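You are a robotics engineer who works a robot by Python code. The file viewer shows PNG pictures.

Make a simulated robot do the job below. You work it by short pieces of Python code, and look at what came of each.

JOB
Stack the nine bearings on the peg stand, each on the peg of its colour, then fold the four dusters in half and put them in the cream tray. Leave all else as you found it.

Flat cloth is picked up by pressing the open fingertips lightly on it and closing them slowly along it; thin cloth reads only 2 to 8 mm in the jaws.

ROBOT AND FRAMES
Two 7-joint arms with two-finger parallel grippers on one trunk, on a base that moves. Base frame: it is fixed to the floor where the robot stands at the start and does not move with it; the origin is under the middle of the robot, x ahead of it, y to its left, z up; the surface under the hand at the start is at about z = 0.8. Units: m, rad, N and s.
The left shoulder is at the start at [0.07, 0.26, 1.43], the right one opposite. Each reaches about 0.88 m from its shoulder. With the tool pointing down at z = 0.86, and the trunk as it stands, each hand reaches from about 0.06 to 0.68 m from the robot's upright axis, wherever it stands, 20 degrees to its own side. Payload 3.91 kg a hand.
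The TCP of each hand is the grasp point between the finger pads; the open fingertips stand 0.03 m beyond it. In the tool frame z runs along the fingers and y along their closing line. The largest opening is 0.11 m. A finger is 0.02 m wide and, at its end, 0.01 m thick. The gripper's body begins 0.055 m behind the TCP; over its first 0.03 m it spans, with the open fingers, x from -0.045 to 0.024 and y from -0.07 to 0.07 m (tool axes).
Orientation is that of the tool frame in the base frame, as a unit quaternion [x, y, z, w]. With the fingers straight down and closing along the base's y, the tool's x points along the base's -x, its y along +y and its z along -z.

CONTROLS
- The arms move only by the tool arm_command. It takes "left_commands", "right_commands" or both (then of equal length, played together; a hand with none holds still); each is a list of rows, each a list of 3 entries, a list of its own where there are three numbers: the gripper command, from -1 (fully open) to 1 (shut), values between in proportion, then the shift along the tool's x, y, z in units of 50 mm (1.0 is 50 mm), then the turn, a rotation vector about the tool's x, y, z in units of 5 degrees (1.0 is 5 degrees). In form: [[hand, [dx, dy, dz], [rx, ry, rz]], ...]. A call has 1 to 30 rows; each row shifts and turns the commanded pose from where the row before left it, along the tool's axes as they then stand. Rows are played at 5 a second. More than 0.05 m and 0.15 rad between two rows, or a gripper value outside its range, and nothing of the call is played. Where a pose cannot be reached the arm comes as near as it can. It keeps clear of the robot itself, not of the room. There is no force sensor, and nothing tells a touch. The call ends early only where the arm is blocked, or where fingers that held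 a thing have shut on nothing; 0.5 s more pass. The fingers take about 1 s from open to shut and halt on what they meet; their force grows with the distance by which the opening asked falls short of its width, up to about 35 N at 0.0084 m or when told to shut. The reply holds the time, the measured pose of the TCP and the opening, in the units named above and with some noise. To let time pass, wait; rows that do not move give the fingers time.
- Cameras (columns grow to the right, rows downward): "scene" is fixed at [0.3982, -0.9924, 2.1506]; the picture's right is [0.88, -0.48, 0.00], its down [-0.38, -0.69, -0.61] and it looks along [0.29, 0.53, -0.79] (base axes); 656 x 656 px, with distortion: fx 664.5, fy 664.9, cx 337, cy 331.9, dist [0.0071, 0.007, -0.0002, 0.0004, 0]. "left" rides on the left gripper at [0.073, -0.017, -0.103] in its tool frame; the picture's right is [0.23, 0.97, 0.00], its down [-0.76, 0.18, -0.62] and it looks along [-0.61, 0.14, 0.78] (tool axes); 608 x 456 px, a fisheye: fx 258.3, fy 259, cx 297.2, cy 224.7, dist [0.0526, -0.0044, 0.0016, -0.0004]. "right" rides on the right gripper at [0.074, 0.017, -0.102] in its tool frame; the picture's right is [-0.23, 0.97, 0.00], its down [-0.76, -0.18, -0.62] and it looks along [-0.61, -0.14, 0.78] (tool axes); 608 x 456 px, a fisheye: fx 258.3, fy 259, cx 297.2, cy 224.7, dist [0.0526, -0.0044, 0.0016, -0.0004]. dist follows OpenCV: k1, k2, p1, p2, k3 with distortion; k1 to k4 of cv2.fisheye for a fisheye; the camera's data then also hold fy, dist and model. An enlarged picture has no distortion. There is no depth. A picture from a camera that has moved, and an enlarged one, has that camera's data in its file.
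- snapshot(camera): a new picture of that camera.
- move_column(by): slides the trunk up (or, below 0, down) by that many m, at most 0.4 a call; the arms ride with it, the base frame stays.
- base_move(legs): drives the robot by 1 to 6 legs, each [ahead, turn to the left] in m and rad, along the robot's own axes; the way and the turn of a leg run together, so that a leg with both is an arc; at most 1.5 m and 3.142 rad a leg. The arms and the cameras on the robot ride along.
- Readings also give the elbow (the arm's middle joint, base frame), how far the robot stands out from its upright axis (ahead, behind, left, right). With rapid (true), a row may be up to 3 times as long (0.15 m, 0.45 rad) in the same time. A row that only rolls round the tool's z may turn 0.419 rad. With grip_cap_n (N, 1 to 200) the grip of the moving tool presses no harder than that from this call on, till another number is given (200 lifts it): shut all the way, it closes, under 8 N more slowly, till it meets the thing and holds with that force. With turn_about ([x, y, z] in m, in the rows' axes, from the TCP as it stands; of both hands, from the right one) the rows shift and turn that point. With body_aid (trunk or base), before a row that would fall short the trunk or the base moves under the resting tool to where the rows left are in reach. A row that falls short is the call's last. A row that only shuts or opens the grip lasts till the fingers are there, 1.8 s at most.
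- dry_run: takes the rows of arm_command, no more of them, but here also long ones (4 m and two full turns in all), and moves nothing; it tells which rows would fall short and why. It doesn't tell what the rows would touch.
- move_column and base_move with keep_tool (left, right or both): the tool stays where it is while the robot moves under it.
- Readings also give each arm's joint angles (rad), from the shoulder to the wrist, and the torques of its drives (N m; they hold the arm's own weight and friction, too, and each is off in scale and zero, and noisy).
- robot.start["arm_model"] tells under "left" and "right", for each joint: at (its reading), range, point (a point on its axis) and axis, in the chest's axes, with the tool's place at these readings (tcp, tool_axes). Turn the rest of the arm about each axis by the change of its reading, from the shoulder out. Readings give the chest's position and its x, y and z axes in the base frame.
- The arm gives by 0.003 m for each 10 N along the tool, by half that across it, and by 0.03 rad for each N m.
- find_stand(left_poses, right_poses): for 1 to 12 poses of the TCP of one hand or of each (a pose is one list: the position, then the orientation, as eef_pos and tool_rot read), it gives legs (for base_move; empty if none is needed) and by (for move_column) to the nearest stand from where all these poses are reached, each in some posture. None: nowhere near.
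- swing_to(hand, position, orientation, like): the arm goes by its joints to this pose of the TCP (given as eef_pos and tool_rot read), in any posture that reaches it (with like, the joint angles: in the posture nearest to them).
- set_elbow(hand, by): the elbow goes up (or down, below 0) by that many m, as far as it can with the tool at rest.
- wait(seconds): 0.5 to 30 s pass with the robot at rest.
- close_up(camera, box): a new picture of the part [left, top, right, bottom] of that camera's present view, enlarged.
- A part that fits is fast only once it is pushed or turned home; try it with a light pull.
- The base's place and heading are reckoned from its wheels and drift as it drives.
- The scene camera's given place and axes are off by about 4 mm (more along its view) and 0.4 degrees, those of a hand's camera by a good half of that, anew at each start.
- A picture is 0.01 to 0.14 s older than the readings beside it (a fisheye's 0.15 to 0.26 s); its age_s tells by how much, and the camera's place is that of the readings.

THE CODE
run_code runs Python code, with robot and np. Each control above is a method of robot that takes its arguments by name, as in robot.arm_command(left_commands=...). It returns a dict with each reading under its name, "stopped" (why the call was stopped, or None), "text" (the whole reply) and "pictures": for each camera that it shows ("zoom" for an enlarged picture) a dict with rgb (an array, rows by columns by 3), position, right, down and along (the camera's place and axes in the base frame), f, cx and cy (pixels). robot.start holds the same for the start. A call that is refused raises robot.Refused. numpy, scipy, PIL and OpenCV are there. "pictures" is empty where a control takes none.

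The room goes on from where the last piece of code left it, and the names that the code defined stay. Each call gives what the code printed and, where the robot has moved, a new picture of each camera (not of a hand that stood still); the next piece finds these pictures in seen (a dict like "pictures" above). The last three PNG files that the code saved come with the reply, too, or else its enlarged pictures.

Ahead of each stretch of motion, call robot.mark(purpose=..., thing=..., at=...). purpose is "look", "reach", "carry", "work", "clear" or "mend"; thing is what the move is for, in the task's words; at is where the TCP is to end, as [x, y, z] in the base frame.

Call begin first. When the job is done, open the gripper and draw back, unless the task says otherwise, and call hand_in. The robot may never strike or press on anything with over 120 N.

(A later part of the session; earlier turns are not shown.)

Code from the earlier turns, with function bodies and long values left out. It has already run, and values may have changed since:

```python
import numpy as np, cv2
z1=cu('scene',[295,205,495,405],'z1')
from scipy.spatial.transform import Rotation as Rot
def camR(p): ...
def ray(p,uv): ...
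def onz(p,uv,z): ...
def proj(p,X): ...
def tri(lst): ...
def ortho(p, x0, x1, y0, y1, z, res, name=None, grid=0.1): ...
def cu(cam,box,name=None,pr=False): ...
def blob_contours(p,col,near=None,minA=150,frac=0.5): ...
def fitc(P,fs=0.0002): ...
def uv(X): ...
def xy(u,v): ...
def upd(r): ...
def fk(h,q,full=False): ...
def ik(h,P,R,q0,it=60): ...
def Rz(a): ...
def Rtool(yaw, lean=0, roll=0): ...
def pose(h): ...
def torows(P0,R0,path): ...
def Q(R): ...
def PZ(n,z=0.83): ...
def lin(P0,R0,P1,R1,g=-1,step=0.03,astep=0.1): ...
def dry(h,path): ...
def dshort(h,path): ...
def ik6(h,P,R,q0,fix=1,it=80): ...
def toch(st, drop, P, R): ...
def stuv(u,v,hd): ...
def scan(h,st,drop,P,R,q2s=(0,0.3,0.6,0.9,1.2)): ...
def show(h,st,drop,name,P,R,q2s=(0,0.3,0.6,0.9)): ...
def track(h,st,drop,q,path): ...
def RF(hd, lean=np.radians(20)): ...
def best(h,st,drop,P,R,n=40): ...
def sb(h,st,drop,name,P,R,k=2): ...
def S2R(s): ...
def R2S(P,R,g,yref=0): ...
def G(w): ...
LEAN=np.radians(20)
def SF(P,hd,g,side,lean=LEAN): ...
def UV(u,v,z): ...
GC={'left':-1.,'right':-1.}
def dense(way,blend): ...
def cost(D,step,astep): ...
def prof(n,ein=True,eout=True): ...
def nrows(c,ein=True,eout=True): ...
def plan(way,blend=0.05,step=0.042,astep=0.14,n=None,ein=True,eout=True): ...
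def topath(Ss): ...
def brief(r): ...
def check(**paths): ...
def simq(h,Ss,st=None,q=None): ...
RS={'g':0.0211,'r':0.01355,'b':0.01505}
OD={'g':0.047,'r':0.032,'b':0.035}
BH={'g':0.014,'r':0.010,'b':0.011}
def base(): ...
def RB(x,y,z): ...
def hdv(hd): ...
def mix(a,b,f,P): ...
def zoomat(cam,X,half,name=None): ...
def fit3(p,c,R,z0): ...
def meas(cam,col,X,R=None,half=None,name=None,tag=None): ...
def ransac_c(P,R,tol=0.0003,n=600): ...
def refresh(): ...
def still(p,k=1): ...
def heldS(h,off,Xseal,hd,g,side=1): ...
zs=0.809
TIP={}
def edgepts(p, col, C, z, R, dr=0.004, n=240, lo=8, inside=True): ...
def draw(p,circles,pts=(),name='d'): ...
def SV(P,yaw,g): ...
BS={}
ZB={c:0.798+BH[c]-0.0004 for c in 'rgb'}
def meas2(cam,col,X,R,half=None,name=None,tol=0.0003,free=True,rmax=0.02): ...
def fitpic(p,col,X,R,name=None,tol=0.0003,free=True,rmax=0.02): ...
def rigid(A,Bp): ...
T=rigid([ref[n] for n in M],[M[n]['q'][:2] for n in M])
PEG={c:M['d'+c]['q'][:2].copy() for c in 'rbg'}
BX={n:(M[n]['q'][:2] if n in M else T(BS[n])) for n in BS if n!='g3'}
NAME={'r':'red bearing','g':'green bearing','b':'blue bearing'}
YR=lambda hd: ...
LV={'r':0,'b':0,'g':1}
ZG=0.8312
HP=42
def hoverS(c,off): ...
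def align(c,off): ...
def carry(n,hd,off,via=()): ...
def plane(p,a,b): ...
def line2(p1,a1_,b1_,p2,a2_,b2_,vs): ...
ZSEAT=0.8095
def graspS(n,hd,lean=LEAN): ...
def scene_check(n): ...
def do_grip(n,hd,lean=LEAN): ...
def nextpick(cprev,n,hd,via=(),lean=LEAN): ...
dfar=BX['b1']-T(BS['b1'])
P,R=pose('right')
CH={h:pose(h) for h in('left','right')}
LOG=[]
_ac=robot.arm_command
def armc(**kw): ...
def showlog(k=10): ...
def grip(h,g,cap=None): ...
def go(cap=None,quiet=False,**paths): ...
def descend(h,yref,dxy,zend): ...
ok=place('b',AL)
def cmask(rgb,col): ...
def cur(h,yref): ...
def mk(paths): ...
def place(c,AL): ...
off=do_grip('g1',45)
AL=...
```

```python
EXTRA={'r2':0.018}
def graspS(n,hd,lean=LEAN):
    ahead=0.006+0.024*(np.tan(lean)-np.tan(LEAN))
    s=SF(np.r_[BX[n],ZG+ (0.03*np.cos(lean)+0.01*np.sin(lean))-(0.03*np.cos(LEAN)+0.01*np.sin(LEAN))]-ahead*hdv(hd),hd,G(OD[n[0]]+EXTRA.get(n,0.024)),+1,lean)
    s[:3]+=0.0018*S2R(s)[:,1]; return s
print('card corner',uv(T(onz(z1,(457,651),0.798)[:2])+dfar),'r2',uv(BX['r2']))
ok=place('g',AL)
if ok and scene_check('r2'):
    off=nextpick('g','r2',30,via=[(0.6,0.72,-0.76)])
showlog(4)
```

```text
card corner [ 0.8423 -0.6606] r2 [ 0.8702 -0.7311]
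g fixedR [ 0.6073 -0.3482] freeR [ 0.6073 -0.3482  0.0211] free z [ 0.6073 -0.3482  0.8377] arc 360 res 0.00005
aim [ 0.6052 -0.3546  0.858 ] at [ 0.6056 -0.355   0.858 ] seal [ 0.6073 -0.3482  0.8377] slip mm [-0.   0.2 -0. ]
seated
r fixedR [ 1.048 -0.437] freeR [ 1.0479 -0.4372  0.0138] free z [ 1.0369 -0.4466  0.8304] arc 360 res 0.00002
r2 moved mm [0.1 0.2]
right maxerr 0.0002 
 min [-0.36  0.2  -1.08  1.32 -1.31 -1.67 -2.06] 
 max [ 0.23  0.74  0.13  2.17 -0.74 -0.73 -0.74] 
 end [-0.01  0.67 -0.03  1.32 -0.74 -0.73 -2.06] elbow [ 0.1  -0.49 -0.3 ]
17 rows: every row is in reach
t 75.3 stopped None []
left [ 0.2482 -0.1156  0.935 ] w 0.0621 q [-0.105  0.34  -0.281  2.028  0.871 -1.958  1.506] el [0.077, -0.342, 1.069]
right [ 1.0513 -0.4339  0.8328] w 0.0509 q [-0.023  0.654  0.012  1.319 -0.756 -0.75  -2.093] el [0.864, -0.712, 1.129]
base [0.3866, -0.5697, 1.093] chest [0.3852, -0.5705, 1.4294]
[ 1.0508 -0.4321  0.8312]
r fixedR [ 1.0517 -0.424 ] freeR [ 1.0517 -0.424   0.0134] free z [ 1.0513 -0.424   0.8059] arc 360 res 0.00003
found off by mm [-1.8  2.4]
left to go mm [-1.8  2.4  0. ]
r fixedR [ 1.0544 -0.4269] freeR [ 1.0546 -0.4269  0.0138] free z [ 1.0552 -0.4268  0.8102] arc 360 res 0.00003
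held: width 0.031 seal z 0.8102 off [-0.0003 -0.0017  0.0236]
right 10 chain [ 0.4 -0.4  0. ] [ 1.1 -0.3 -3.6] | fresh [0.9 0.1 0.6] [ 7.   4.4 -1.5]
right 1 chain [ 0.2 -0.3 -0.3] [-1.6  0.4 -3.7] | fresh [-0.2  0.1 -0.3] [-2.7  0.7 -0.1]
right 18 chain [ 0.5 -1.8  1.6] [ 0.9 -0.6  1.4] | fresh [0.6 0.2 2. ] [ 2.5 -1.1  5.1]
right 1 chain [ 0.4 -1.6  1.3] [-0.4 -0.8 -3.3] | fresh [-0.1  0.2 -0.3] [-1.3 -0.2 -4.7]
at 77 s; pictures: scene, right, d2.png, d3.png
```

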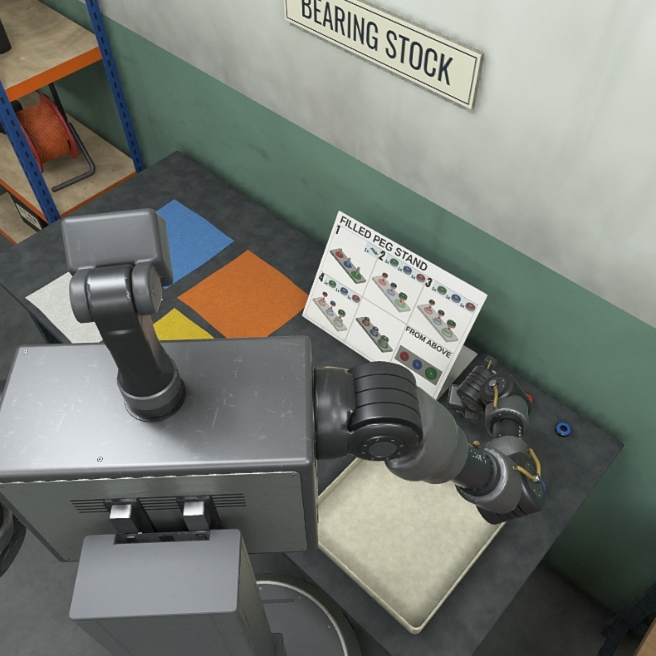

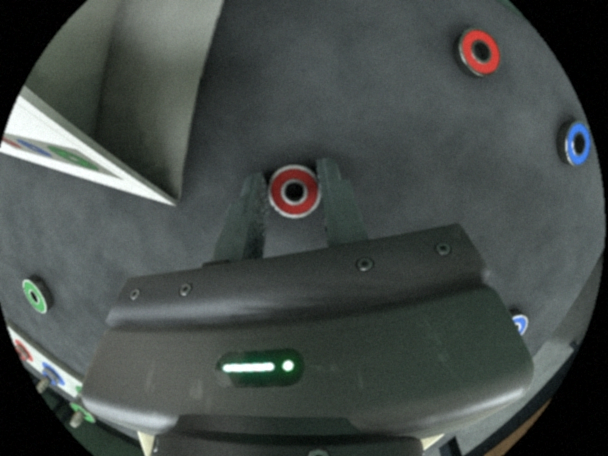

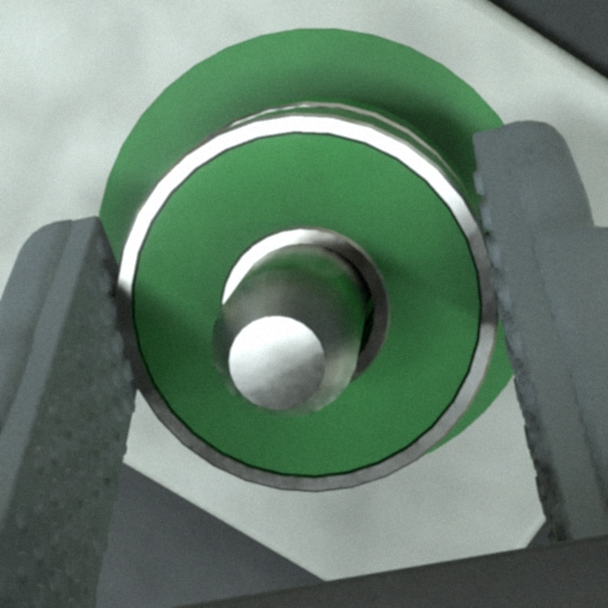

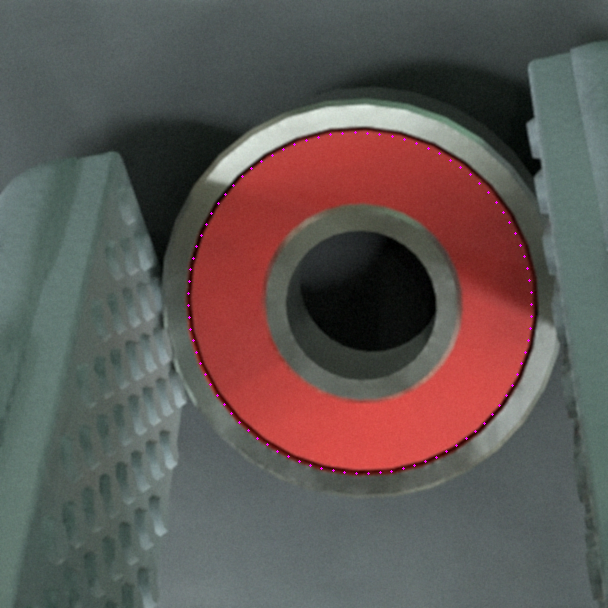

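```python
def cmask(rgb,col):
    f=cv2.GaussianBlur(rgb,(0,0),0.8).astype(float); r,g,b=f[...,0],f[...,1],f[...,2]
    return {'r':r-np.maximum(g,b),'g':g-np.maximum(r,b),'b':b-np.maximum(r,g)}[col]
P,R=pose('right'); m=meas2('right','r',np.array([1.0544,-0.4269,ZB['r']]),RS['r']); off=R.T@(m['X']-P); print(off)
for n in('r3','b3'):
    m=meas2('right',n[0],np.r_[BX[n],ZB[n[0]]],RS[n[0]],half=45); print(n,(m['C']-BX[n])*1000)
def nextpick(cprev,n,hd,via=(),lean=LEAN,back=0):
    s0=cur('right',YR(HP)); s0[6]=G(OD[cprev]+0.014)
    a=s0.copy(); a[2]=0.915; e=graspS(n,hd,lean); b=e.copy(); b[2]=0.905; b[:3]-=back*hdv(hd)
    e1=e.copy(); e1[2]+=0.004
    w=[s0,a]+[mix(a,b,f,UV(u,v,0.915)) for f,u,v in via]+[b,e1]
    p=np.vstack([plan(w,[0,0.02]+[0.12]*len(via)+[0.04,0],step=0.04),e])
    simq('right',p)
    if not check(right=p): return None
    robot.mark(purpose='clear',thing=NAME[cprev],at=list(map(float,a[:3])))
    grip('right',s0[6])
    robot.mark(purpose='reach',thing=NAME[n[0]],at=list(map(float,e[:3])))
    go(right=still(p,1)); print(e[:3])
    return do_grip(n,hd,lean)
def hoverS(c,off,lean=LEAN):
    s=SF(np.zeros(3),HP,1,1,lean); s[:3]=np.r_[PEG[c],zs+TIP[c]+0.006+BH[c]]-S2R(s)@off; return s
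def carry(n,hd,off,via=(),lean=LEAN,back=0):
    c=n[0]; s0=cur('right',YR(hd)); e=hoverS(c,off,lean)
    zc=max(0.914,e[2]+0.008)
    a=s0.copy(); a[2]=zc; a[:3]-=back*hdv(hd); b=e.copy(); b[2]=zc
    w=[s0,a]+[mix(a,b,f,UV(u,v,zc)) for f,u,v in via]+[b,e]
    p=plan(w,[0,0.03]+[0.1]*len(via)+[0.02,0],step=0.038)
    simq('right',p); t=e.copy(); t[2]=0.842+LV[c]*BH[c]
    if not check(right=np.vstack([p,plan([e,t],step=0.03)])): return None
    robot.mark(purpose='carry',thing=NAME[c],at=list(map(float,t[:3])))
    go(right=still(p,2)); print(e[:3])
    return align(c,off)
AL=carry('r2',30,off,via=[(0.3,0.72,-0.73)],back=0.02)
showlog(1)
```

```text
r fixedR [ 1.0546 -0.4269] freeR [ 1.0546 -0.4269  0.0136] free z [ 1.0548 -0.4269  0.8083] arc 370 res 0.00006
[-0.0013 -0.002   0.0253]
r fixedR [ 1.1955 -0.465 ] freeR [ 1.1955 -0.465   0.0135] free z [ 1.1955 -0.465   0.8076] arc 360 res 0.00002
r3 [-2.4752  2.6599]
b fixedR [ 1.2165 -0.5701] freeR [ 1.2165 -0.5701  0.015 ] free z [ 1.2172 -0.5708  0.8079] arc 360 res 0.00004
b3 [-3.1119  3.1097]
right maxerr 0.0003 
 min [-0.26 -0.05 -1.77  1.38 -1.44 -1.26 -2.04] 
 max [ 0.96  0.7   0.18  2.05 -0.81 -0.78  0.11] 
 end [ 0.94 -0.05 -1.77  1.41 -1.26 -0.95 -0.11] elbow [ 0.37 -0.21 -0.23]
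22 rows: every row is in reach
t 81.6 stopped None []
left [ 0.2476 -0.1155  0.9348] w 0.0621 q [-0.105  0.34  -0.281  2.03   0.871 -1.958  1.508] el [0.077, -0.342, 1.068]
right [ 0.5581 -0.1965  0.891 ] w 0.031 q [ 1.058 -0.105 -1.97   1.435 -1.176 -0.808  0.031] el [0.734, -0.313, 1.235]
base [0.3866, -0.5697, 1.093] chest [0.3843, -0.5703, 1.4291]
[ 0.5583 -0.1967  0.8911]
r fixedR [ 0.5603 -0.1892] freeR [ 0.5603 -0.1892  0.0135] free z [ 0.5601 -0.1893  0.8659] arc 360 res 0.00004
disc [ 0.5602 -0.1887] arc 150 known [ 0.5603 -0.1892] bearing [ 0.5601 -0.1893  0.8659] off now [-0.0017 -0.0019  0.0261] delta mm [0.12 0.53]
right 22 chain [-0.2  0.2 -0.1] [-1.7 -0.  -1. ] | fresh [-1.3  0.1 -0.9] [-1.3  0.8  2.3]
at 82 s; pictures: scene, right, d1.png
```

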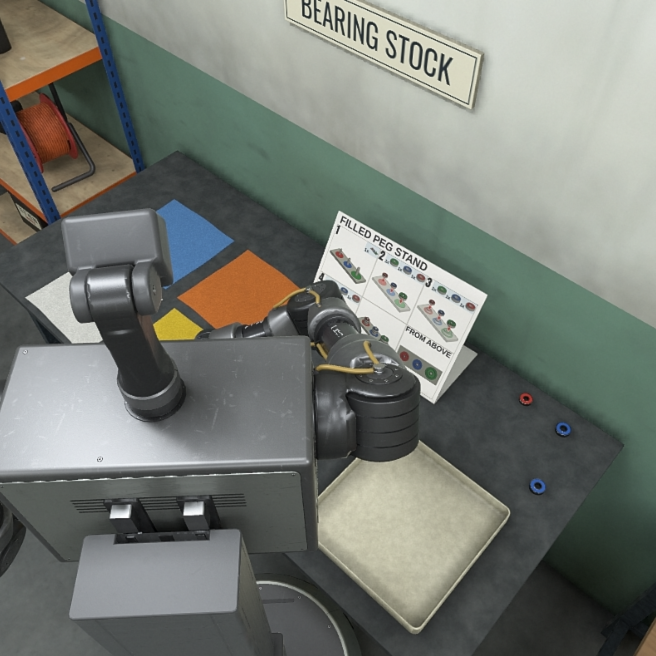

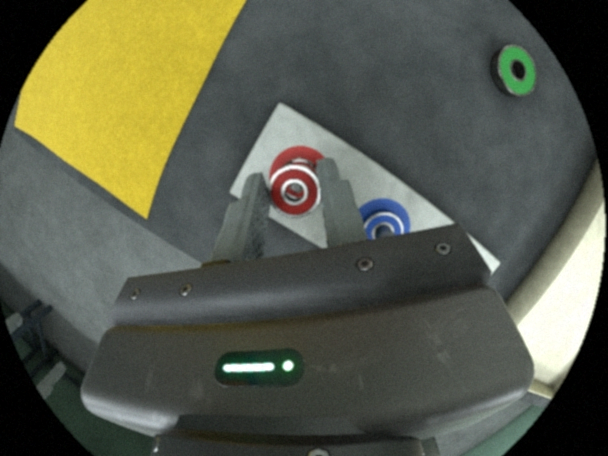

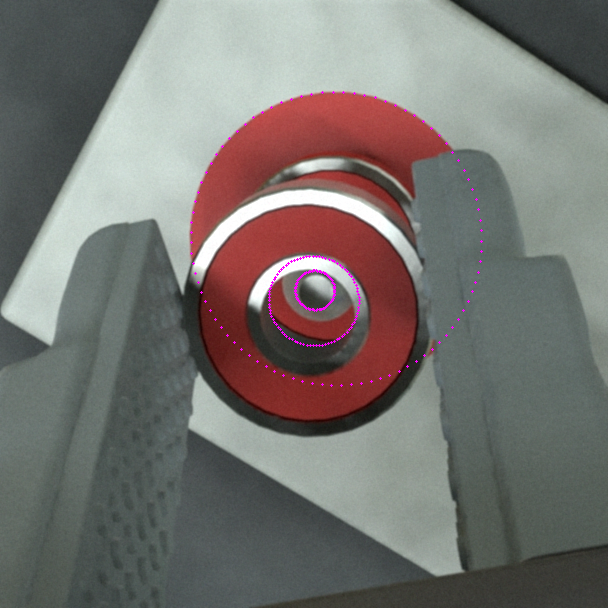

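```python
ok=place('r',AL)
if ok and scene_check('b2'):
    off=nextpick('r','b2',-15,via=[(0.5,0.66,-0.68)])
showlog(4)
```

```text
r fixedR [ 0.5607 -0.1888] freeR [ 0.5607 -0.1888  0.0136] free z [ 0.5608 -0.1888  0.8298] arc 360 res 0.00005
aim [ 0.5584 -0.1961  0.8543] at [ 0.5587 -0.1959  0.8546] seal [ 0.5608 -0.1888  0.8298] slip mm [ 0.1 -0.1  0.3]
seated
b fixedR [ 1.0742 -0.6641] freeR [ 1.0742 -0.6641  0.0151] free z [ 1.0737 -0.6643  0.8096] arc 360 res 0.00002
b2 moved mm [0. 0.]
right maxerr 0.0001 
 min [ 0.73 -0.11 -2.12  1.38 -1.4  -1.03 -0.46] 
 max [ 1.08  1.45 -1.92  2.11 -0.08 -0.47  0.46] 
 end [ 0.73  1.26 -2.12  1.48 -0.08 -0.47 -0.38] elbow [ 0.15 -0.61 -0.11]
23 rows: every row is in reach
t 89.1 stopped None []
left [ 0.2482 -0.1158  0.935 ] w 0.0621 q [-0.106  0.339 -0.279  2.026  0.873 -1.955  1.503] el [0.078, -0.343, 1.069]
right [ 1.0701 -0.6567  0.8333] w 0.0579 q [ 0.752  1.265 -2.145  1.487 -0.073 -0.473 -0.375] el [1.0, -0.716, 1.318]
base [0.3866, -0.5697, 1.093] chest [0.3852, -0.5707, 1.4302]
[ 1.0707 -0.6553  0.8312]
b fixedR [ 1.0774 -0.6546] freeR [ 1.0774 -0.6544  0.0148] free z [ 1.077  -0.6541  0.8064] arc 360 res 0.00003
found off by mm [ 0.8 -1.4]
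left to go mm [ 0.8 -1.4  0. ]
b fixedR [ 1.0768 -0.6548] freeR [ 1.0768 -0.6548  0.015 ] free z [ 1.0767 -0.6547  0.8083] arc 360 res 0.00006
held: width 0.0333 seal z 0.8083 off [-0.0021 -0.0021  0.0255]
right 9 chain [0.3 0.2 0.3] [-2.1 -2.6 -3.2] | fresh [0.5 0.1 0.4] [-0.4 -2.5 -2.2]
right 1 chain [-0.   0.2  0.1] [ 0.3 -3.5 -1.3] | fresh [-0.3  0.  -0.2] [ 2.4 -0.9  1.8]
right 24 chain [-0.6 -1.4  2.1] [-3.3 -5.   1.9] | fresh [-0.  -1.   0.3] [-3.6 -1.5  3.2]
right 1 chain [-0.7 -1.8  1.8] [-2.7 -3.  -2.1] | fresh [-0.1 -0.4 -0.3] [ 0.7  2.  -3.9]
at 91 s; pictures: scene, right, d2.png, d3.png
```

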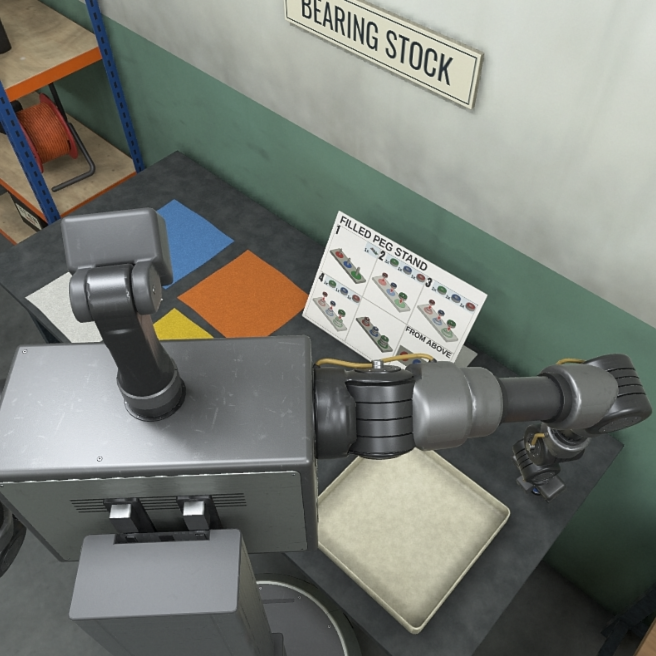

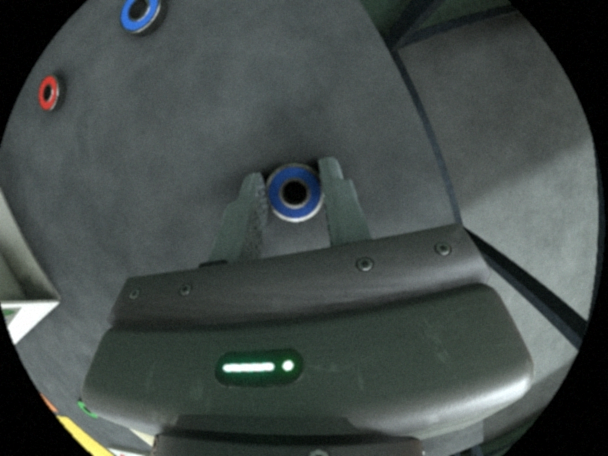

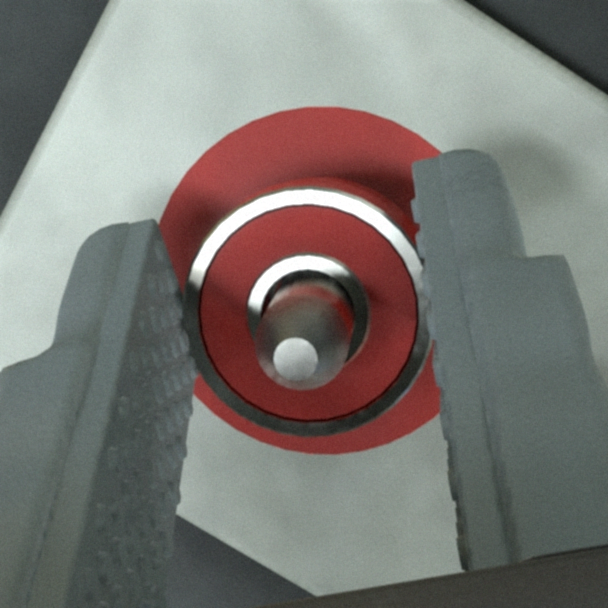

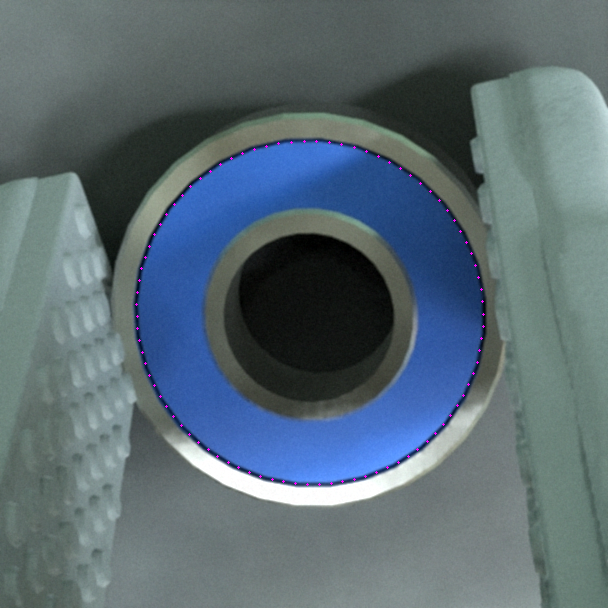

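```python
AL=carry('b2',-15,off,via=[(0.5,0.66,-0.72)])
showlog(1)
```

```text
right maxerr 0.0002 
 min [ 0.78 -0.02 -2.14  1.54 -1.44 -1.1  -0.49] 
 max [ 1.07  1.47 -2.03  2.15 -0.1  -0.48  0.6 ] 
 end [ 1.04 -0.02 -2.04  1.72 -1.32 -0.92  0.32] elbow [ 0.39 -0.22 -0.2 ]
23 rows: every row is in reach
t 95.7 stopped None []
left [ 0.2482 -0.1157  0.9349] w 0.0621 q [-0.106  0.337 -0.279  2.025  0.873 -1.955  1.503] el [0.078, -0.343, 1.07]
right [ 0.5812 -0.2735  0.8968] w 0.0333 q [ 1.129 -0.086 -2.187  1.73  -1.229 -0.848  0.401] el [0.748, -0.307, 1.254]
base [0.3866, -0.5697, 1.093] chest [0.3851, -0.5706, 1.4306]
[ 0.5813 -0.2727  0.8966]
b fixedR [ 0.583  -0.2672] freeR [ 0.583  -0.2672  0.015 ] free z [ 0.583  -0.2672  0.8718] arc 370 res 0.00005
disc [ 0.5837 -0.2664] arc 150 known [ 0.5829 -0.2658] bearing [ 0.583  -0.2672  0.8718] off now [-0.0026 -0.0018  0.0257] delta mm [0.72 0.82]
right 23 chain [-0.1 -0.8  0.2] [-3.4 -5.6 -0.2] | fresh [-0.  -0.2  0.9] [-0.7 -2.6  1.8]
at 96 s; pictures: scene, right, d1.png
```

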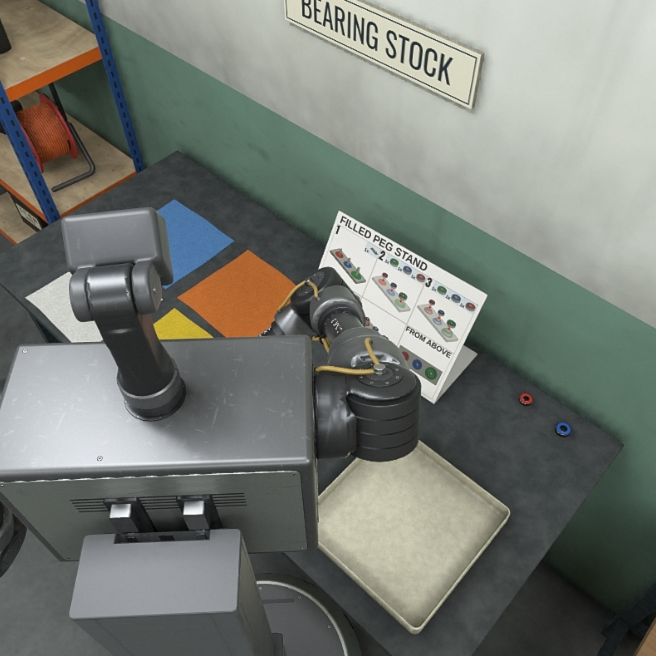

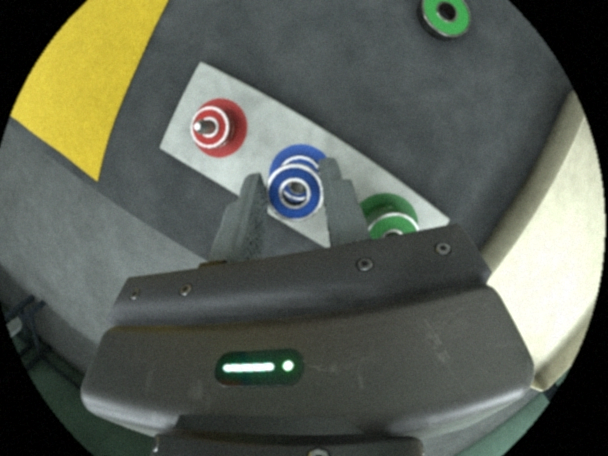

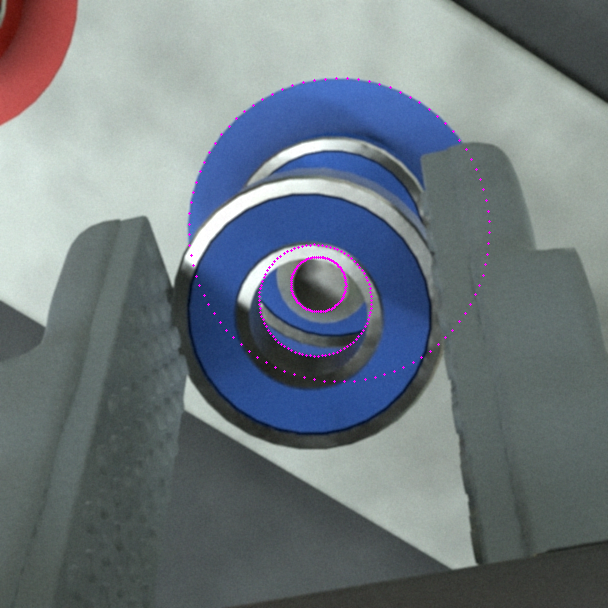

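```python
m=meas2('right','g',np.r_[BX['g2'],ZB['g']],RS['g']); print((m['C']-BX['g2'])*1000)
ok=place('b',AL)
if ok and np.linalg.norm(m['C']-BX['g2'])<0.004:
    off=nextpick('b','g2',35)
    if off is not None: AL=carry('g2',35,off)
showlog(5)
```

```text
g fixedR [ 0.7738 -0.2387] freeR [ 0.7738 -0.2387  0.021 ] free z [ 0.7746 -0.2387  0.8106] arc 360 res 0.00004
[-0.7301 -0.0572]
b fixedR [ 0.5833 -0.2659] freeR [ 0.5833 -0.2659  0.0151] free z [ 0.5834 -0.2659  0.8317] arc 360 res 0.00005
aim [ 0.582  -0.2719  0.8559] at [ 0.5815 -0.2724  0.8565] seal [ 0.5834 -0.2659  0.8317] slip mm [0.1 0.2 0.2]
seated
right maxerr 0.0000 
 min [ 1.05 -0.05 -2.19  1.49 -1.29 -0.9  -0.33] 
 max [ 1.22  0.37 -2.09  1.8  -0.64 -0.72  0.37] 
 end [ 1.1   0.34 -2.19  1.49 -0.64 -0.72 -0.33] elbow [ 0.39 -0.36 -0.18]
11 rows: every row is in reach
t 101.2 stopped None []
left [ 0.2479 -0.1155  0.9348] w 0.0621 q [-0.106  0.337 -0.279  2.025  0.873 -1.955  1.503] el [0.078, -0.343, 1.069]
right [ 0.7722 -0.2456  0.8321] w 0.0691 q [ 1.08   0.36  -2.142  1.491 -0.658 -0.733 -0.37 ] el [0.888, -0.4, 1.244]
base [0.3866, -0.5697, 1.093] chest [0.3846, -0.5704, 1.4304]
[ 0.7724 -0.2446  0.8312]
g fixedR [ 0.7756 -0.2383] freeR [ 0.7756 -0.2383  0.021 ] free z [ 0.7754 -0.2384  0.8106] arc 360 res 0.00004
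found off by mm [1.  0.3]
left to go mm [1.  0.3 0. ]
g fixedR [ 0.7756 -0.2387] freeR [ 0.7756 -0.2387  0.021 ] free z [ 0.7754 -0.2388  0.8107] arc 360 res 0.00006
held: width 0.0464 seal z 0.8107 off [-0.0005 -0.0019  0.0226]
right maxerr 0.0002 
 min [ 1.09 -0.08 -2.31  1.54 -1.44 -0.99 -0.34] 
 max [ 1.19  0.41 -2.05  2.   -0.7  -0.75  0.8 ] 
 end [ 1.09 -0.08 -2.31  1.98 -1.43 -0.98  0.79] elbow [ 0.39 -0.21 -0.19]
12 rows: every row is in reach
t 105.3 stopped None []
left [ 0.2483 -0.1155  0.935 ] w 0.0621 q [-0.105  0.339 -0.281  2.026  0.873 -1.957  1.504] el [0.077, -0.343, 1.069]
right [ 0.6038 -0.3554  0.9048] w 0.0464 q [ 1.138 -0.133 -2.388  1.984 -1.365 -0.949  0.838] el [0.736, -0.303, 1.253]
base [0.3866, -0.5697, 1.093] chest [0.3852, -0.5703, 1.4301]
[ 0.6043 -0.3554  0.9047]
g fixedR [ 0.6059 -0.3484] freeR [ 0.6059 -0.3484  0.0211] free z [ 0.6059 -0.3484  0.8834] arc 360 res 0.00004
disc [ 0.6072 -0.3473] arc 140 known [ 0.6063 -0.3482] bearing [ 0.6059 -0.3484  0.8834] off now [-0.0007 -0.0019  0.0225] delta mm [1.3  1.08]
right 9 chain [-0.5 -0.5  0.6] [-3.1 -5.4 -1.9] | fresh [-0.6  0.4  0.4] [ 0.3  0.2 -1.7]
right 1 chain [ 0.3 -0.8  0.4] [-3.1 -5.4 -1.9] | fresh [ 0.8 -0.3 -0.2] [0. 0. 0.]
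right 12 chain [-0.2 -1.   0.9] [-3.1 -5.2  0.3] | fresh [-0.6  0.2 -0.4] [0.  0.2 2.3]
right 1 chain [ 0.1 -1.   0.9] [-3.1 -5.2  0.3] | fresh [0.3 0.  0. ] [0. 0. 0.]
right 12 chain [-0.5  0.   0.1] [-1.7 -6.5 -6.5] | fresh [-0.3  0.9 -0.3] [ 1.4 -1.3 -6.8]
at 105 s; pictures: scene, right, d2.png, d3.png, d1.png
```

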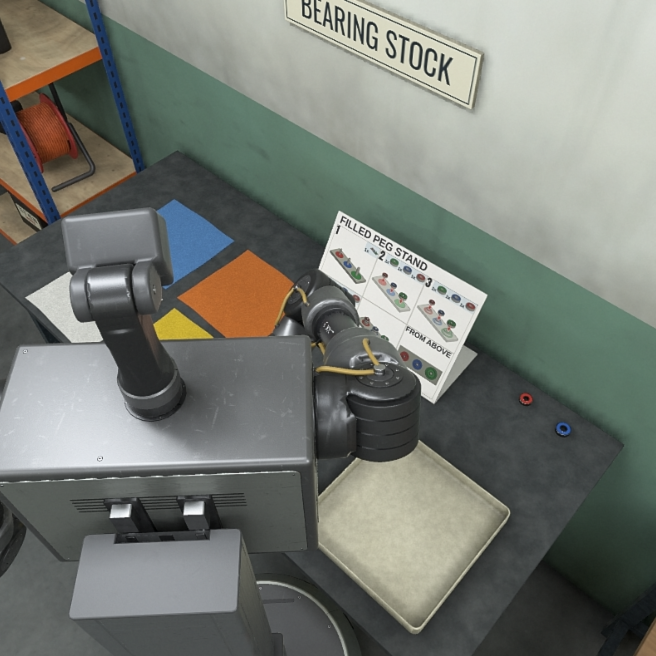

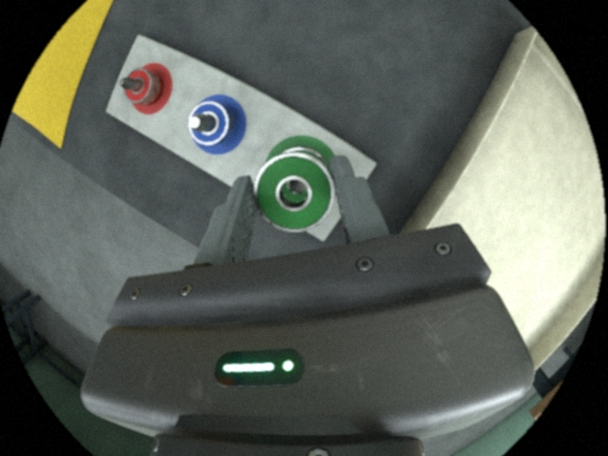

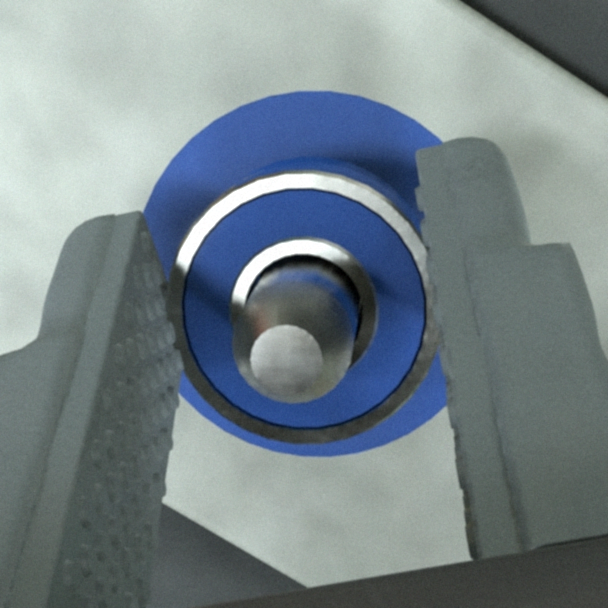

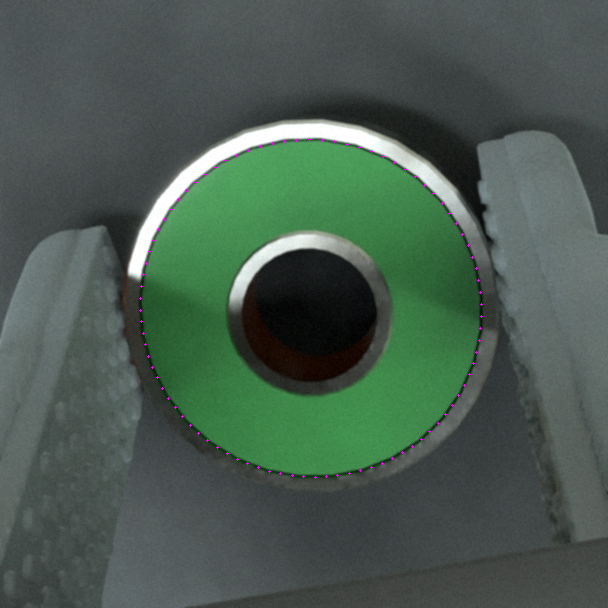

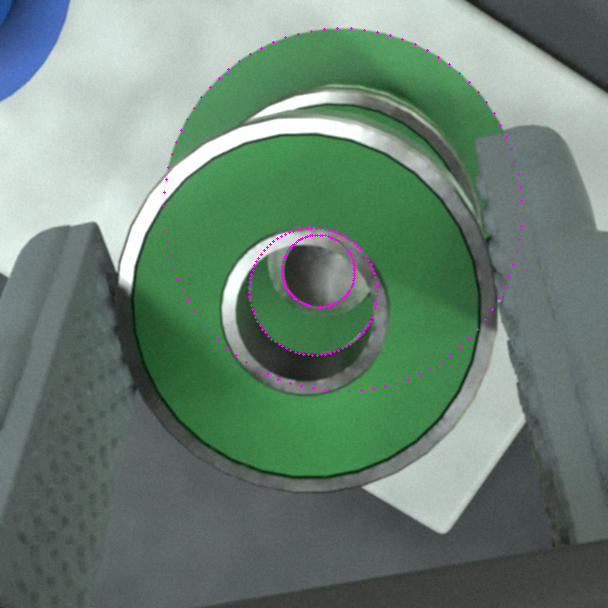

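```python
L30=np.radians(30)
def world_pts(h,q):
    b=base(); p,r,pts,ax=fk(h,q,True); Rb=Rz(b[2]); o=np.array([b[0],b[1],1.43])
    return (pts@Rb.T+o),Rb@p+o,Rb@r
ok=place('g',AL)
BX['r3']=np.array([1.197,-0.4665]); BX['b3']=np.array([1.218,-0.572])
s0=cur('right',YR(HP)); a=s0.copy(); a[2]=0.915; e=graspS('r3',0,L30); b=e.copy(); b[2]=0.90; b[:3]-=0.025*hdv(0)
p=plan([s0,a,mix(a,b,0.5,UV(0.70,-0.76,0.915)),b,e],[0,0.02,0.12,0.04,0],step=0.04)
qs=simq('right',p)
for q in qs[-12::2].tolist()+[qs[-1]]:
    W,P,R=world_pts('right',q); print('elbow',uv(W[3]).round(2),W[3][2].round(2),'j5',uv(W[4]).round(2),W[4][2].round(2),'j6',uv(W[5]).round(2),'cam',uv(P+R@np.array([0.1,0.02,-0.108])).round(3))
```

```text
g fixedR [ 0.6074 -0.348 ] freeR [ 0.6074 -0.348   0.0211] free z [ 0.6074 -0.348   0.8515] arc 360 res 0.00004
aim [ 0.6056 -0.3544  0.8724] at [ 0.6054 -0.3549  0.8729] seal [ 0.6074 -0.348   0.8515] slip mm [-0.1 -0.1  0. ]
seated
right maxerr 0.0002 
 min [ 1.03 -0.08 -2.54  0.98 -1.43 -1.22 -0.66] 
 max [ 1.31  1.14 -2.36  2.19 -0.1  -0.26  0.92] 
 end [ 1.03  0.89 -2.42  0.98 -0.1  -0.26 -0.35] elbow [ 0.27 -0.54 -0.15]
elbow [ 0.78 -0.81] 1.31 j5 [ 0.64 -0.73] 1.14 j6 [ 0.58 -0.73] cam [ 0.7   -0.695]
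elbow [ 0.78 -0.89] 1.34 j5 [ 0.68 -0.79] 1.15 j6 [ 0.64 -0.77] cam [ 0.764 -0.746]
elbow [ 0.78 -0.92] 1.36 j5 [ 0.73 -0.82] 1.15 j6 [ 0.71 -0.79] cam [ 0.833 -0.782]
elbow [ 0.78 -0.92] 1.36 j5 [ 0.79 -0.83] 1.15 j6 [ 0.78 -0.8 ] cam [ 0.905 -0.807]
elbow [ 0.78 -0.9 ] 1.35 j5 [ 0.84 -0.83] 1.14 j6 [ 0.85 -0.81] cam [ 0.976 -0.83 ]
elbow [ 0.77 -0.86] 1.29 j5 [ 0.86 -0.82] 1.08 j6 [ 0.88 -0.82] cam [ 1.011 -0.835]
elbow [ 0.77 -0.85] 1.28 j5 [ 0.87 -0.82] 1.07 j6 [ 0.89 -0.82] cam [ 1.016 -0.835]
at 107 s; pictures: scene, right, d2.png
```

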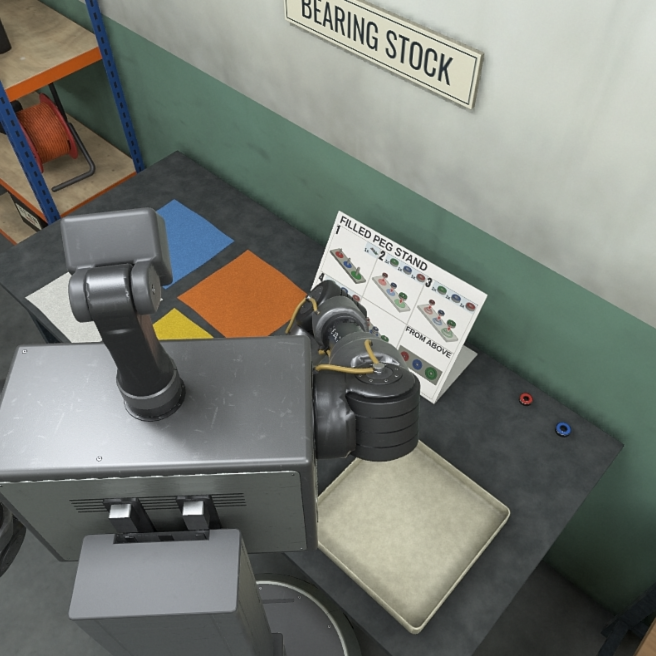

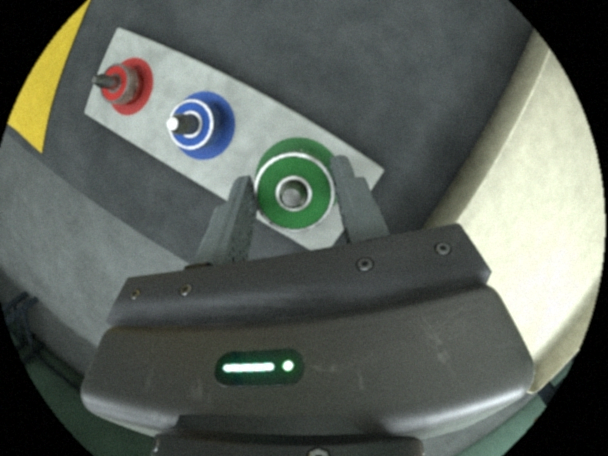

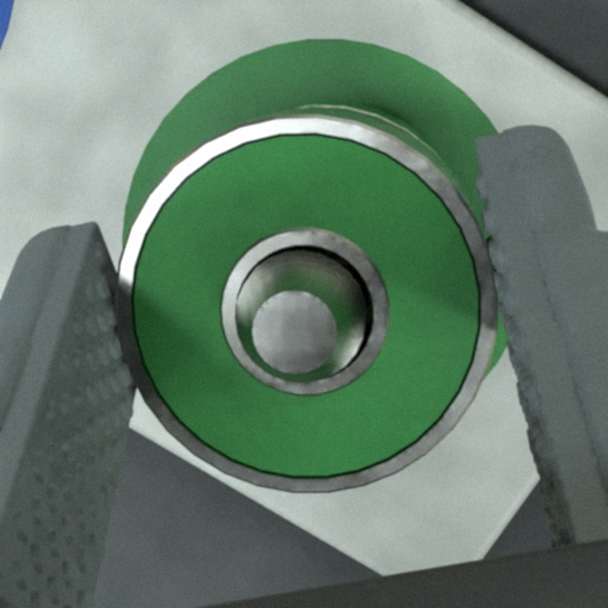

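```python
CH['right']=(CH['right'][0]+np.array([0,-0.0003,0.0002]),Rot.from_rotvec([-0.0021,-0.0026,-0.0022]).as_matrix()@CH['right'][1])
def graspS(n,hd,lean=LEAN):
    ahead=0.006+0.018*(np.tan(lean)-np.tan(LEAN))
    s=SF(np.r_[BX[n],ZG+ (0.03*np.cos(lean)+0.01*np.sin(lean))-(0.03*np.cos(LEAN)+0.01*np.sin(LEAN))]-ahead*hdv(hd),hd,G(OD[n[0]]+EXTRA.get(n,0.024)),+1,lean)
    s[:3]+=0.0018*S2R(s)[:,1]; return s
if ok and scene_check('r3'):
    off=nextpick('g','r3',0,via=[(0.5,0.70,-0.76)],lean=L30,back=0.025)
showlog(3)
```

```text
r fixedR [ 1.1928 -0.4765] freeR [ 1.1928 -0.4765  0.0136] free z [ 1.191  -0.4777  0.8107] arc 360 res 0.00002
r3 moved mm [0. 0.]
right maxerr 0.0002 
 min [ 1.03 -0.09 -2.54  0.98 -1.44 -1.21 -0.65] 
 max [ 1.32  1.14 -2.36  2.19 -0.1  -0.25  0.93] 
 end [ 1.03  0.89 -2.42  0.98 -0.1  -0.25 -0.35] elbow [ 0.28 -0.54 -0.15]
20 rows: every row is in reach
t 112.2 stopped None []
left [ 0.248  -0.1157  0.9349] w 0.0621 q [-0.105  0.339 -0.281  2.026  0.873 -1.957  1.504] el [0.077, -0.343, 1.069]
right [ 1.1878 -0.4724  0.8312] w 0.0554 q [ 0.88   0.963 -2.035  0.969 -0.187 -0.274 -0.602] el [0.99, -0.607, 1.267]
base [0.3866, -0.5697, 1.093] chest [0.3849, -0.5707, 1.43]
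[ 1.1882 -0.4713  0.8306]
r fixedR [ 1.1984 -0.466 ] freeR [ 1.1984 -0.466   0.0136] free z [ 1.1985 -0.4661  0.808 ] arc 360 res 0.00002
found off by mm [1.4 0.5]
left to go mm [1.4 0.5 0. ]
r fixedR [ 1.1991 -0.4666] freeR [ 1.1991 -0.4666  0.0136] free z [ 1.1992 -0.4667  0.8082] arc 360 res 0.00004
held: width 0.0307 seal z 0.8082 off [-0.0006 -0.002   0.0262]
right 1 chain [-0.  -0.2  0.2] [-0.6 -2.2 -4.1] | fresh [ 0.2  0.  -0.1] [-1.   1.7  0.2]
right 21 chain [-0.4 -1.1  0.6] [2.2 1.6 2.5] | fresh [ 0.   1.5 -0.9] [2.8 3.8 6.7]
right 1 chain [-0.3 -1.3  0.6] [2.2 1.6 2.5] | fresh [ 0.1 -0.2  0. ] [0. 0. 0.]
at 114 s; pictures: scene, right, d3.png
```

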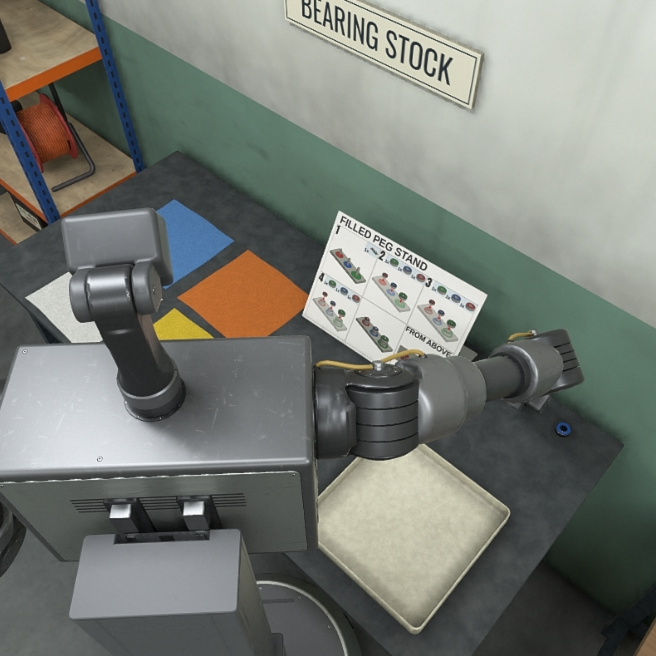

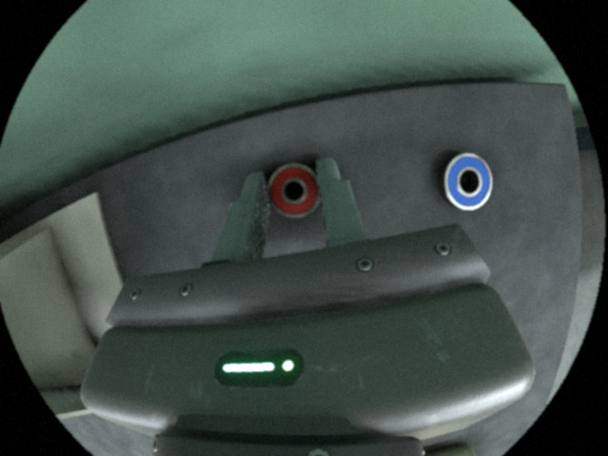

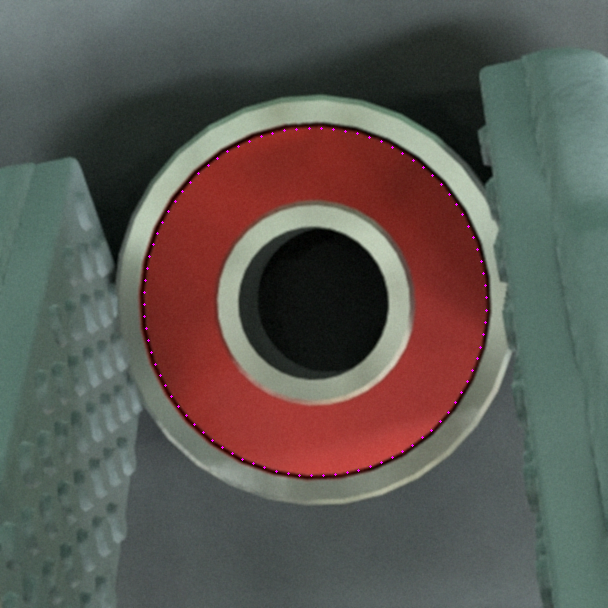

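```python
m=meas2('right','b',np.r_[BX['b3'],ZB['b']],RS['b']); print((m['C']-BX['b3'])*1000); BX['b3']=m['C']
AL=carry('r3',0,off,via=[(0.5,0.70,-0.74)],lean=L30,back=0.025)
showlog(1)
```

```text
b fixedR [ 1.2203 -0.5718] freeR [ 1.2203 -0.5718  0.0151] free z [ 1.2203 -0.5718  0.8087] arc 360 res 0.00002
[2.3428 0.1809]
right maxerr 0.0002 
 min [ 0.31  0.1  -2.17  1.07 -0.78 -1.58 -1.05] 
 max [ 1.07  1.24 -1.12  2.14  0.07 -0.33 -0.61] 
 end [ 0.59  0.1  -1.44  1.54 -0.7  -1.45 -0.97] elbow [ 0.28 -0.27 -0.31]
24 rows: every row is in reach
t 119.2 stopped None []
left [ 0.248  -0.1157  0.935 ] w 0.0621 q [-0.105  0.339 -0.281  2.026  0.873 -1.957  1.504] el [0.077, -0.343, 1.069]
right [ 0.5557 -0.2015  0.8904] w 0.0307 q [ 0.578  0.112 -1.445  1.562 -0.6   -1.459 -1.054] el [0.755, -0.446, 1.114]
base [0.3866, -0.5697, 1.093] chest [0.3848, -0.5707, 1.4301]
[ 0.5557 -0.2006  0.8899]
r fixedR [ 0.5605 -0.1896] freeR [ 0.5605 -0.1896  0.0135] free z [ 0.5604 -0.1895  0.8666] arc 360 res 0.00006
disc [ 0.5617 -0.189 ] arc 120 known [ 0.5602 -0.1887] bearing [ 0.5604 -0.1895  0.8666] off now [-0.0009 -0.0019  0.0269] delta mm [1.33 0.57]
right 25 chain [-0.  -0.9  0.5] [ 3.3  2.5 -3. ] | fresh [ 0.9  2.2 -1.7] [ 1.   0.9 -5.5]
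at 119 s; pictures: scene, right, d1.png
```

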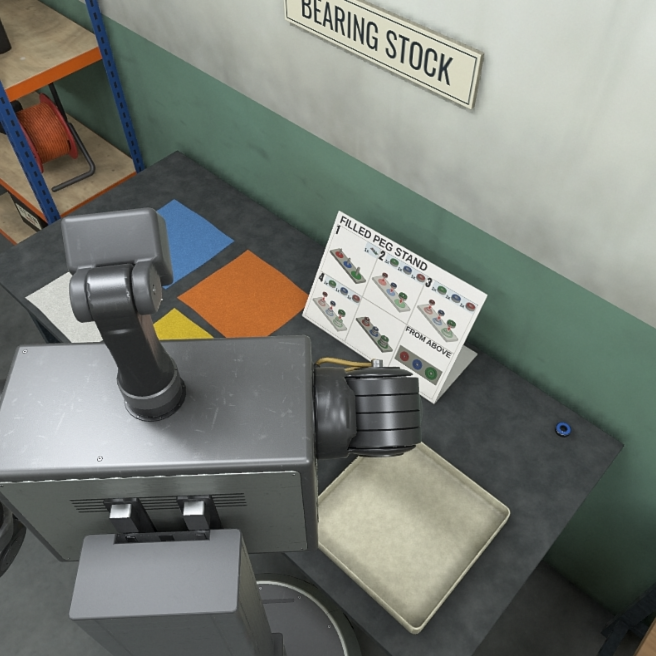

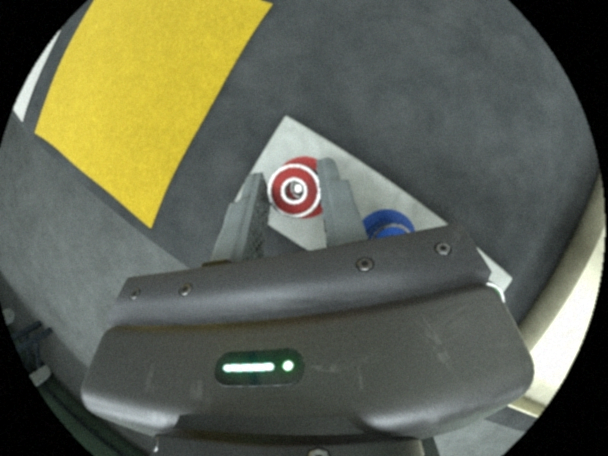

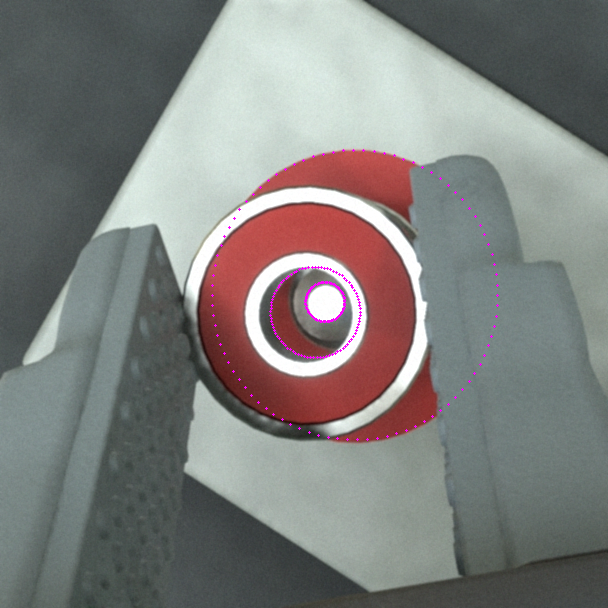

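```python
ok=place('r',AL)
if ok and scene_check('b3'):
    off=nextpick('r','b3',-10,via=[(0.5,0.68,-0.72)],lean=L30,back=0.025)
    if off is not None: AL=carry('b3',-10,off,via=[(0.5,0.70,-0.76)],lean=L30,back=0.025)
showlog(4)
```

```text
r fixedR [ 0.5613 -0.1887] freeR [ 0.5613 -0.1887  0.0135] free z [ 0.5613 -0.1887  0.8397] arc 360 res 0.00005
aim [ 0.557  -0.2     0.8623] at [ 0.5568 -0.2005  0.8634] seal [ 0.5613 -0.1887  0.8397] slip mm [-0.2 -0.1  0.1]
seated
b fixedR [ 1.2159 -0.5817] freeR [ 1.2159 -0.5817  0.0151] free z [ 1.2157 -0.5818  0.809 ] arc 360 res 0.00003
b3 moved mm [0. 0.]
right maxerr 0.0002 
 min [ 0.2   0.1  -1.49  0.95 -0.7  -1.59 -1.11] 
 max [ 0.6   1.34 -1.02  2.14 -0.26 -0.3  -0.74] 
 end [ 0.44  1.09 -1.35  0.95 -0.26 -0.3  -0.84] elbow [ 0.16 -0.58 -0.18]
25 rows: every row is in reach
t 126.8 stopped None []
left [ 0.2481 -0.1159  0.935 ] w 0.0621 q [-0.106  0.337 -0.279  2.025  0.873 -1.955  1.503] el [0.078, -0.343, 1.07]
right [ 1.2109 -0.5765  0.8311] w 0.0576 q [ 0.445  1.091 -1.353  0.941 -0.255 -0.298 -0.836] el [0.976, -0.6931, 1.252]
base [0.3866, -0.5697, 1.093] chest [0.3851, -0.5709, 1.4307]
[ 1.2108 -0.575   0.8306]
b fixedR [ 1.2212 -0.5731] freeR [ 1.2212 -0.5731  0.0149] free z [ 1.2212 -0.5729  0.8072] arc 360 res 0.00002
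found off by mm [ 0.9 -1.3]
left to go mm [ 0.9 -1.3  0. ]
b fixedR [ 1.221  -0.5733] freeR [ 1.221  -0.5733  0.0151] free z [ 1.221  -0.5733  0.8087] arc 360 res 0.00005
held: width 0.0342 seal z 0.8087 off [-0.0017 -0.0021  0.0248]
right maxerr 0.0002 
 min [ 0.34  0.27 -2.03  1.05 -0.35 -1.61 -1.75] 
 max [ 0.7   1.37 -1.32  2.16  0.54 -0.35 -0.74] 
 end [ 0.58  0.27 -1.83  1.81  0.47 -1.56 -1.75] elbow [ 0.27 -0.33 -0.32]
25 rows: every row is in reach
t 133.7 stopped None []
left [ 0.2479 -0.1153  0.9348] w 0.0621 q [-0.105  0.34  -0.281  2.028  0.873 -1.957  1.506] el [0.077, -0.342, 1.069]
right [ 0.579  -0.2782  0.8943] w 0.0339 q [ 0.588  0.267 -1.85   1.815  0.536 -1.566 -1.792] el [0.803, -0.483, 1.115]
base [0.3866, -0.5697, 1.093] chest [0.3847, -0.5701, 1.4296]
[ 0.58   -0.2769  0.8943]
b fixedR [ 0.5828 -0.2678] freeR [ 0.5829 -0.2678  0.015 ] free z [ 0.5828 -0.2678  0.8717] arc 360 res 0.00005
disc [ 0.5834 -0.2644] arc 100 known [ 0.5837 -0.2664] bearing [ 0.5828 -0.2678  0.8717] off now [-0.0018 -0.002   0.025 ] delta mm [0.58 3.34]
right 1 chain [-1.  -1.3 -0.2] [ 1.  -6.1 -2.5] | fresh [-0.8 -0.8 -1.3] [-5.  -7.9  0.3]
right 26 chain [ 0.1 -1.5  0.5] [ 0.2 -1.9 -0.7] | fresh [ 1.8  1.3 -2.9] [-0.7  4.3  1.8]
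right 1 chain [-0.4 -1.9  0.5] [ 2.1 -1.7 -0.2] | fresh [-0.5 -0.4  0. ] [1.9 0.1 0.5]
right 25 chain [-1.  -1.3  0. ] [-0.8 -2.1 -4.6] | fresh [-0.5  0.6 -0.1] [-2.9 -0.3 -4.4]
at 134 s; pictures: scene, right, d2.png, d3.png, d1.png
```

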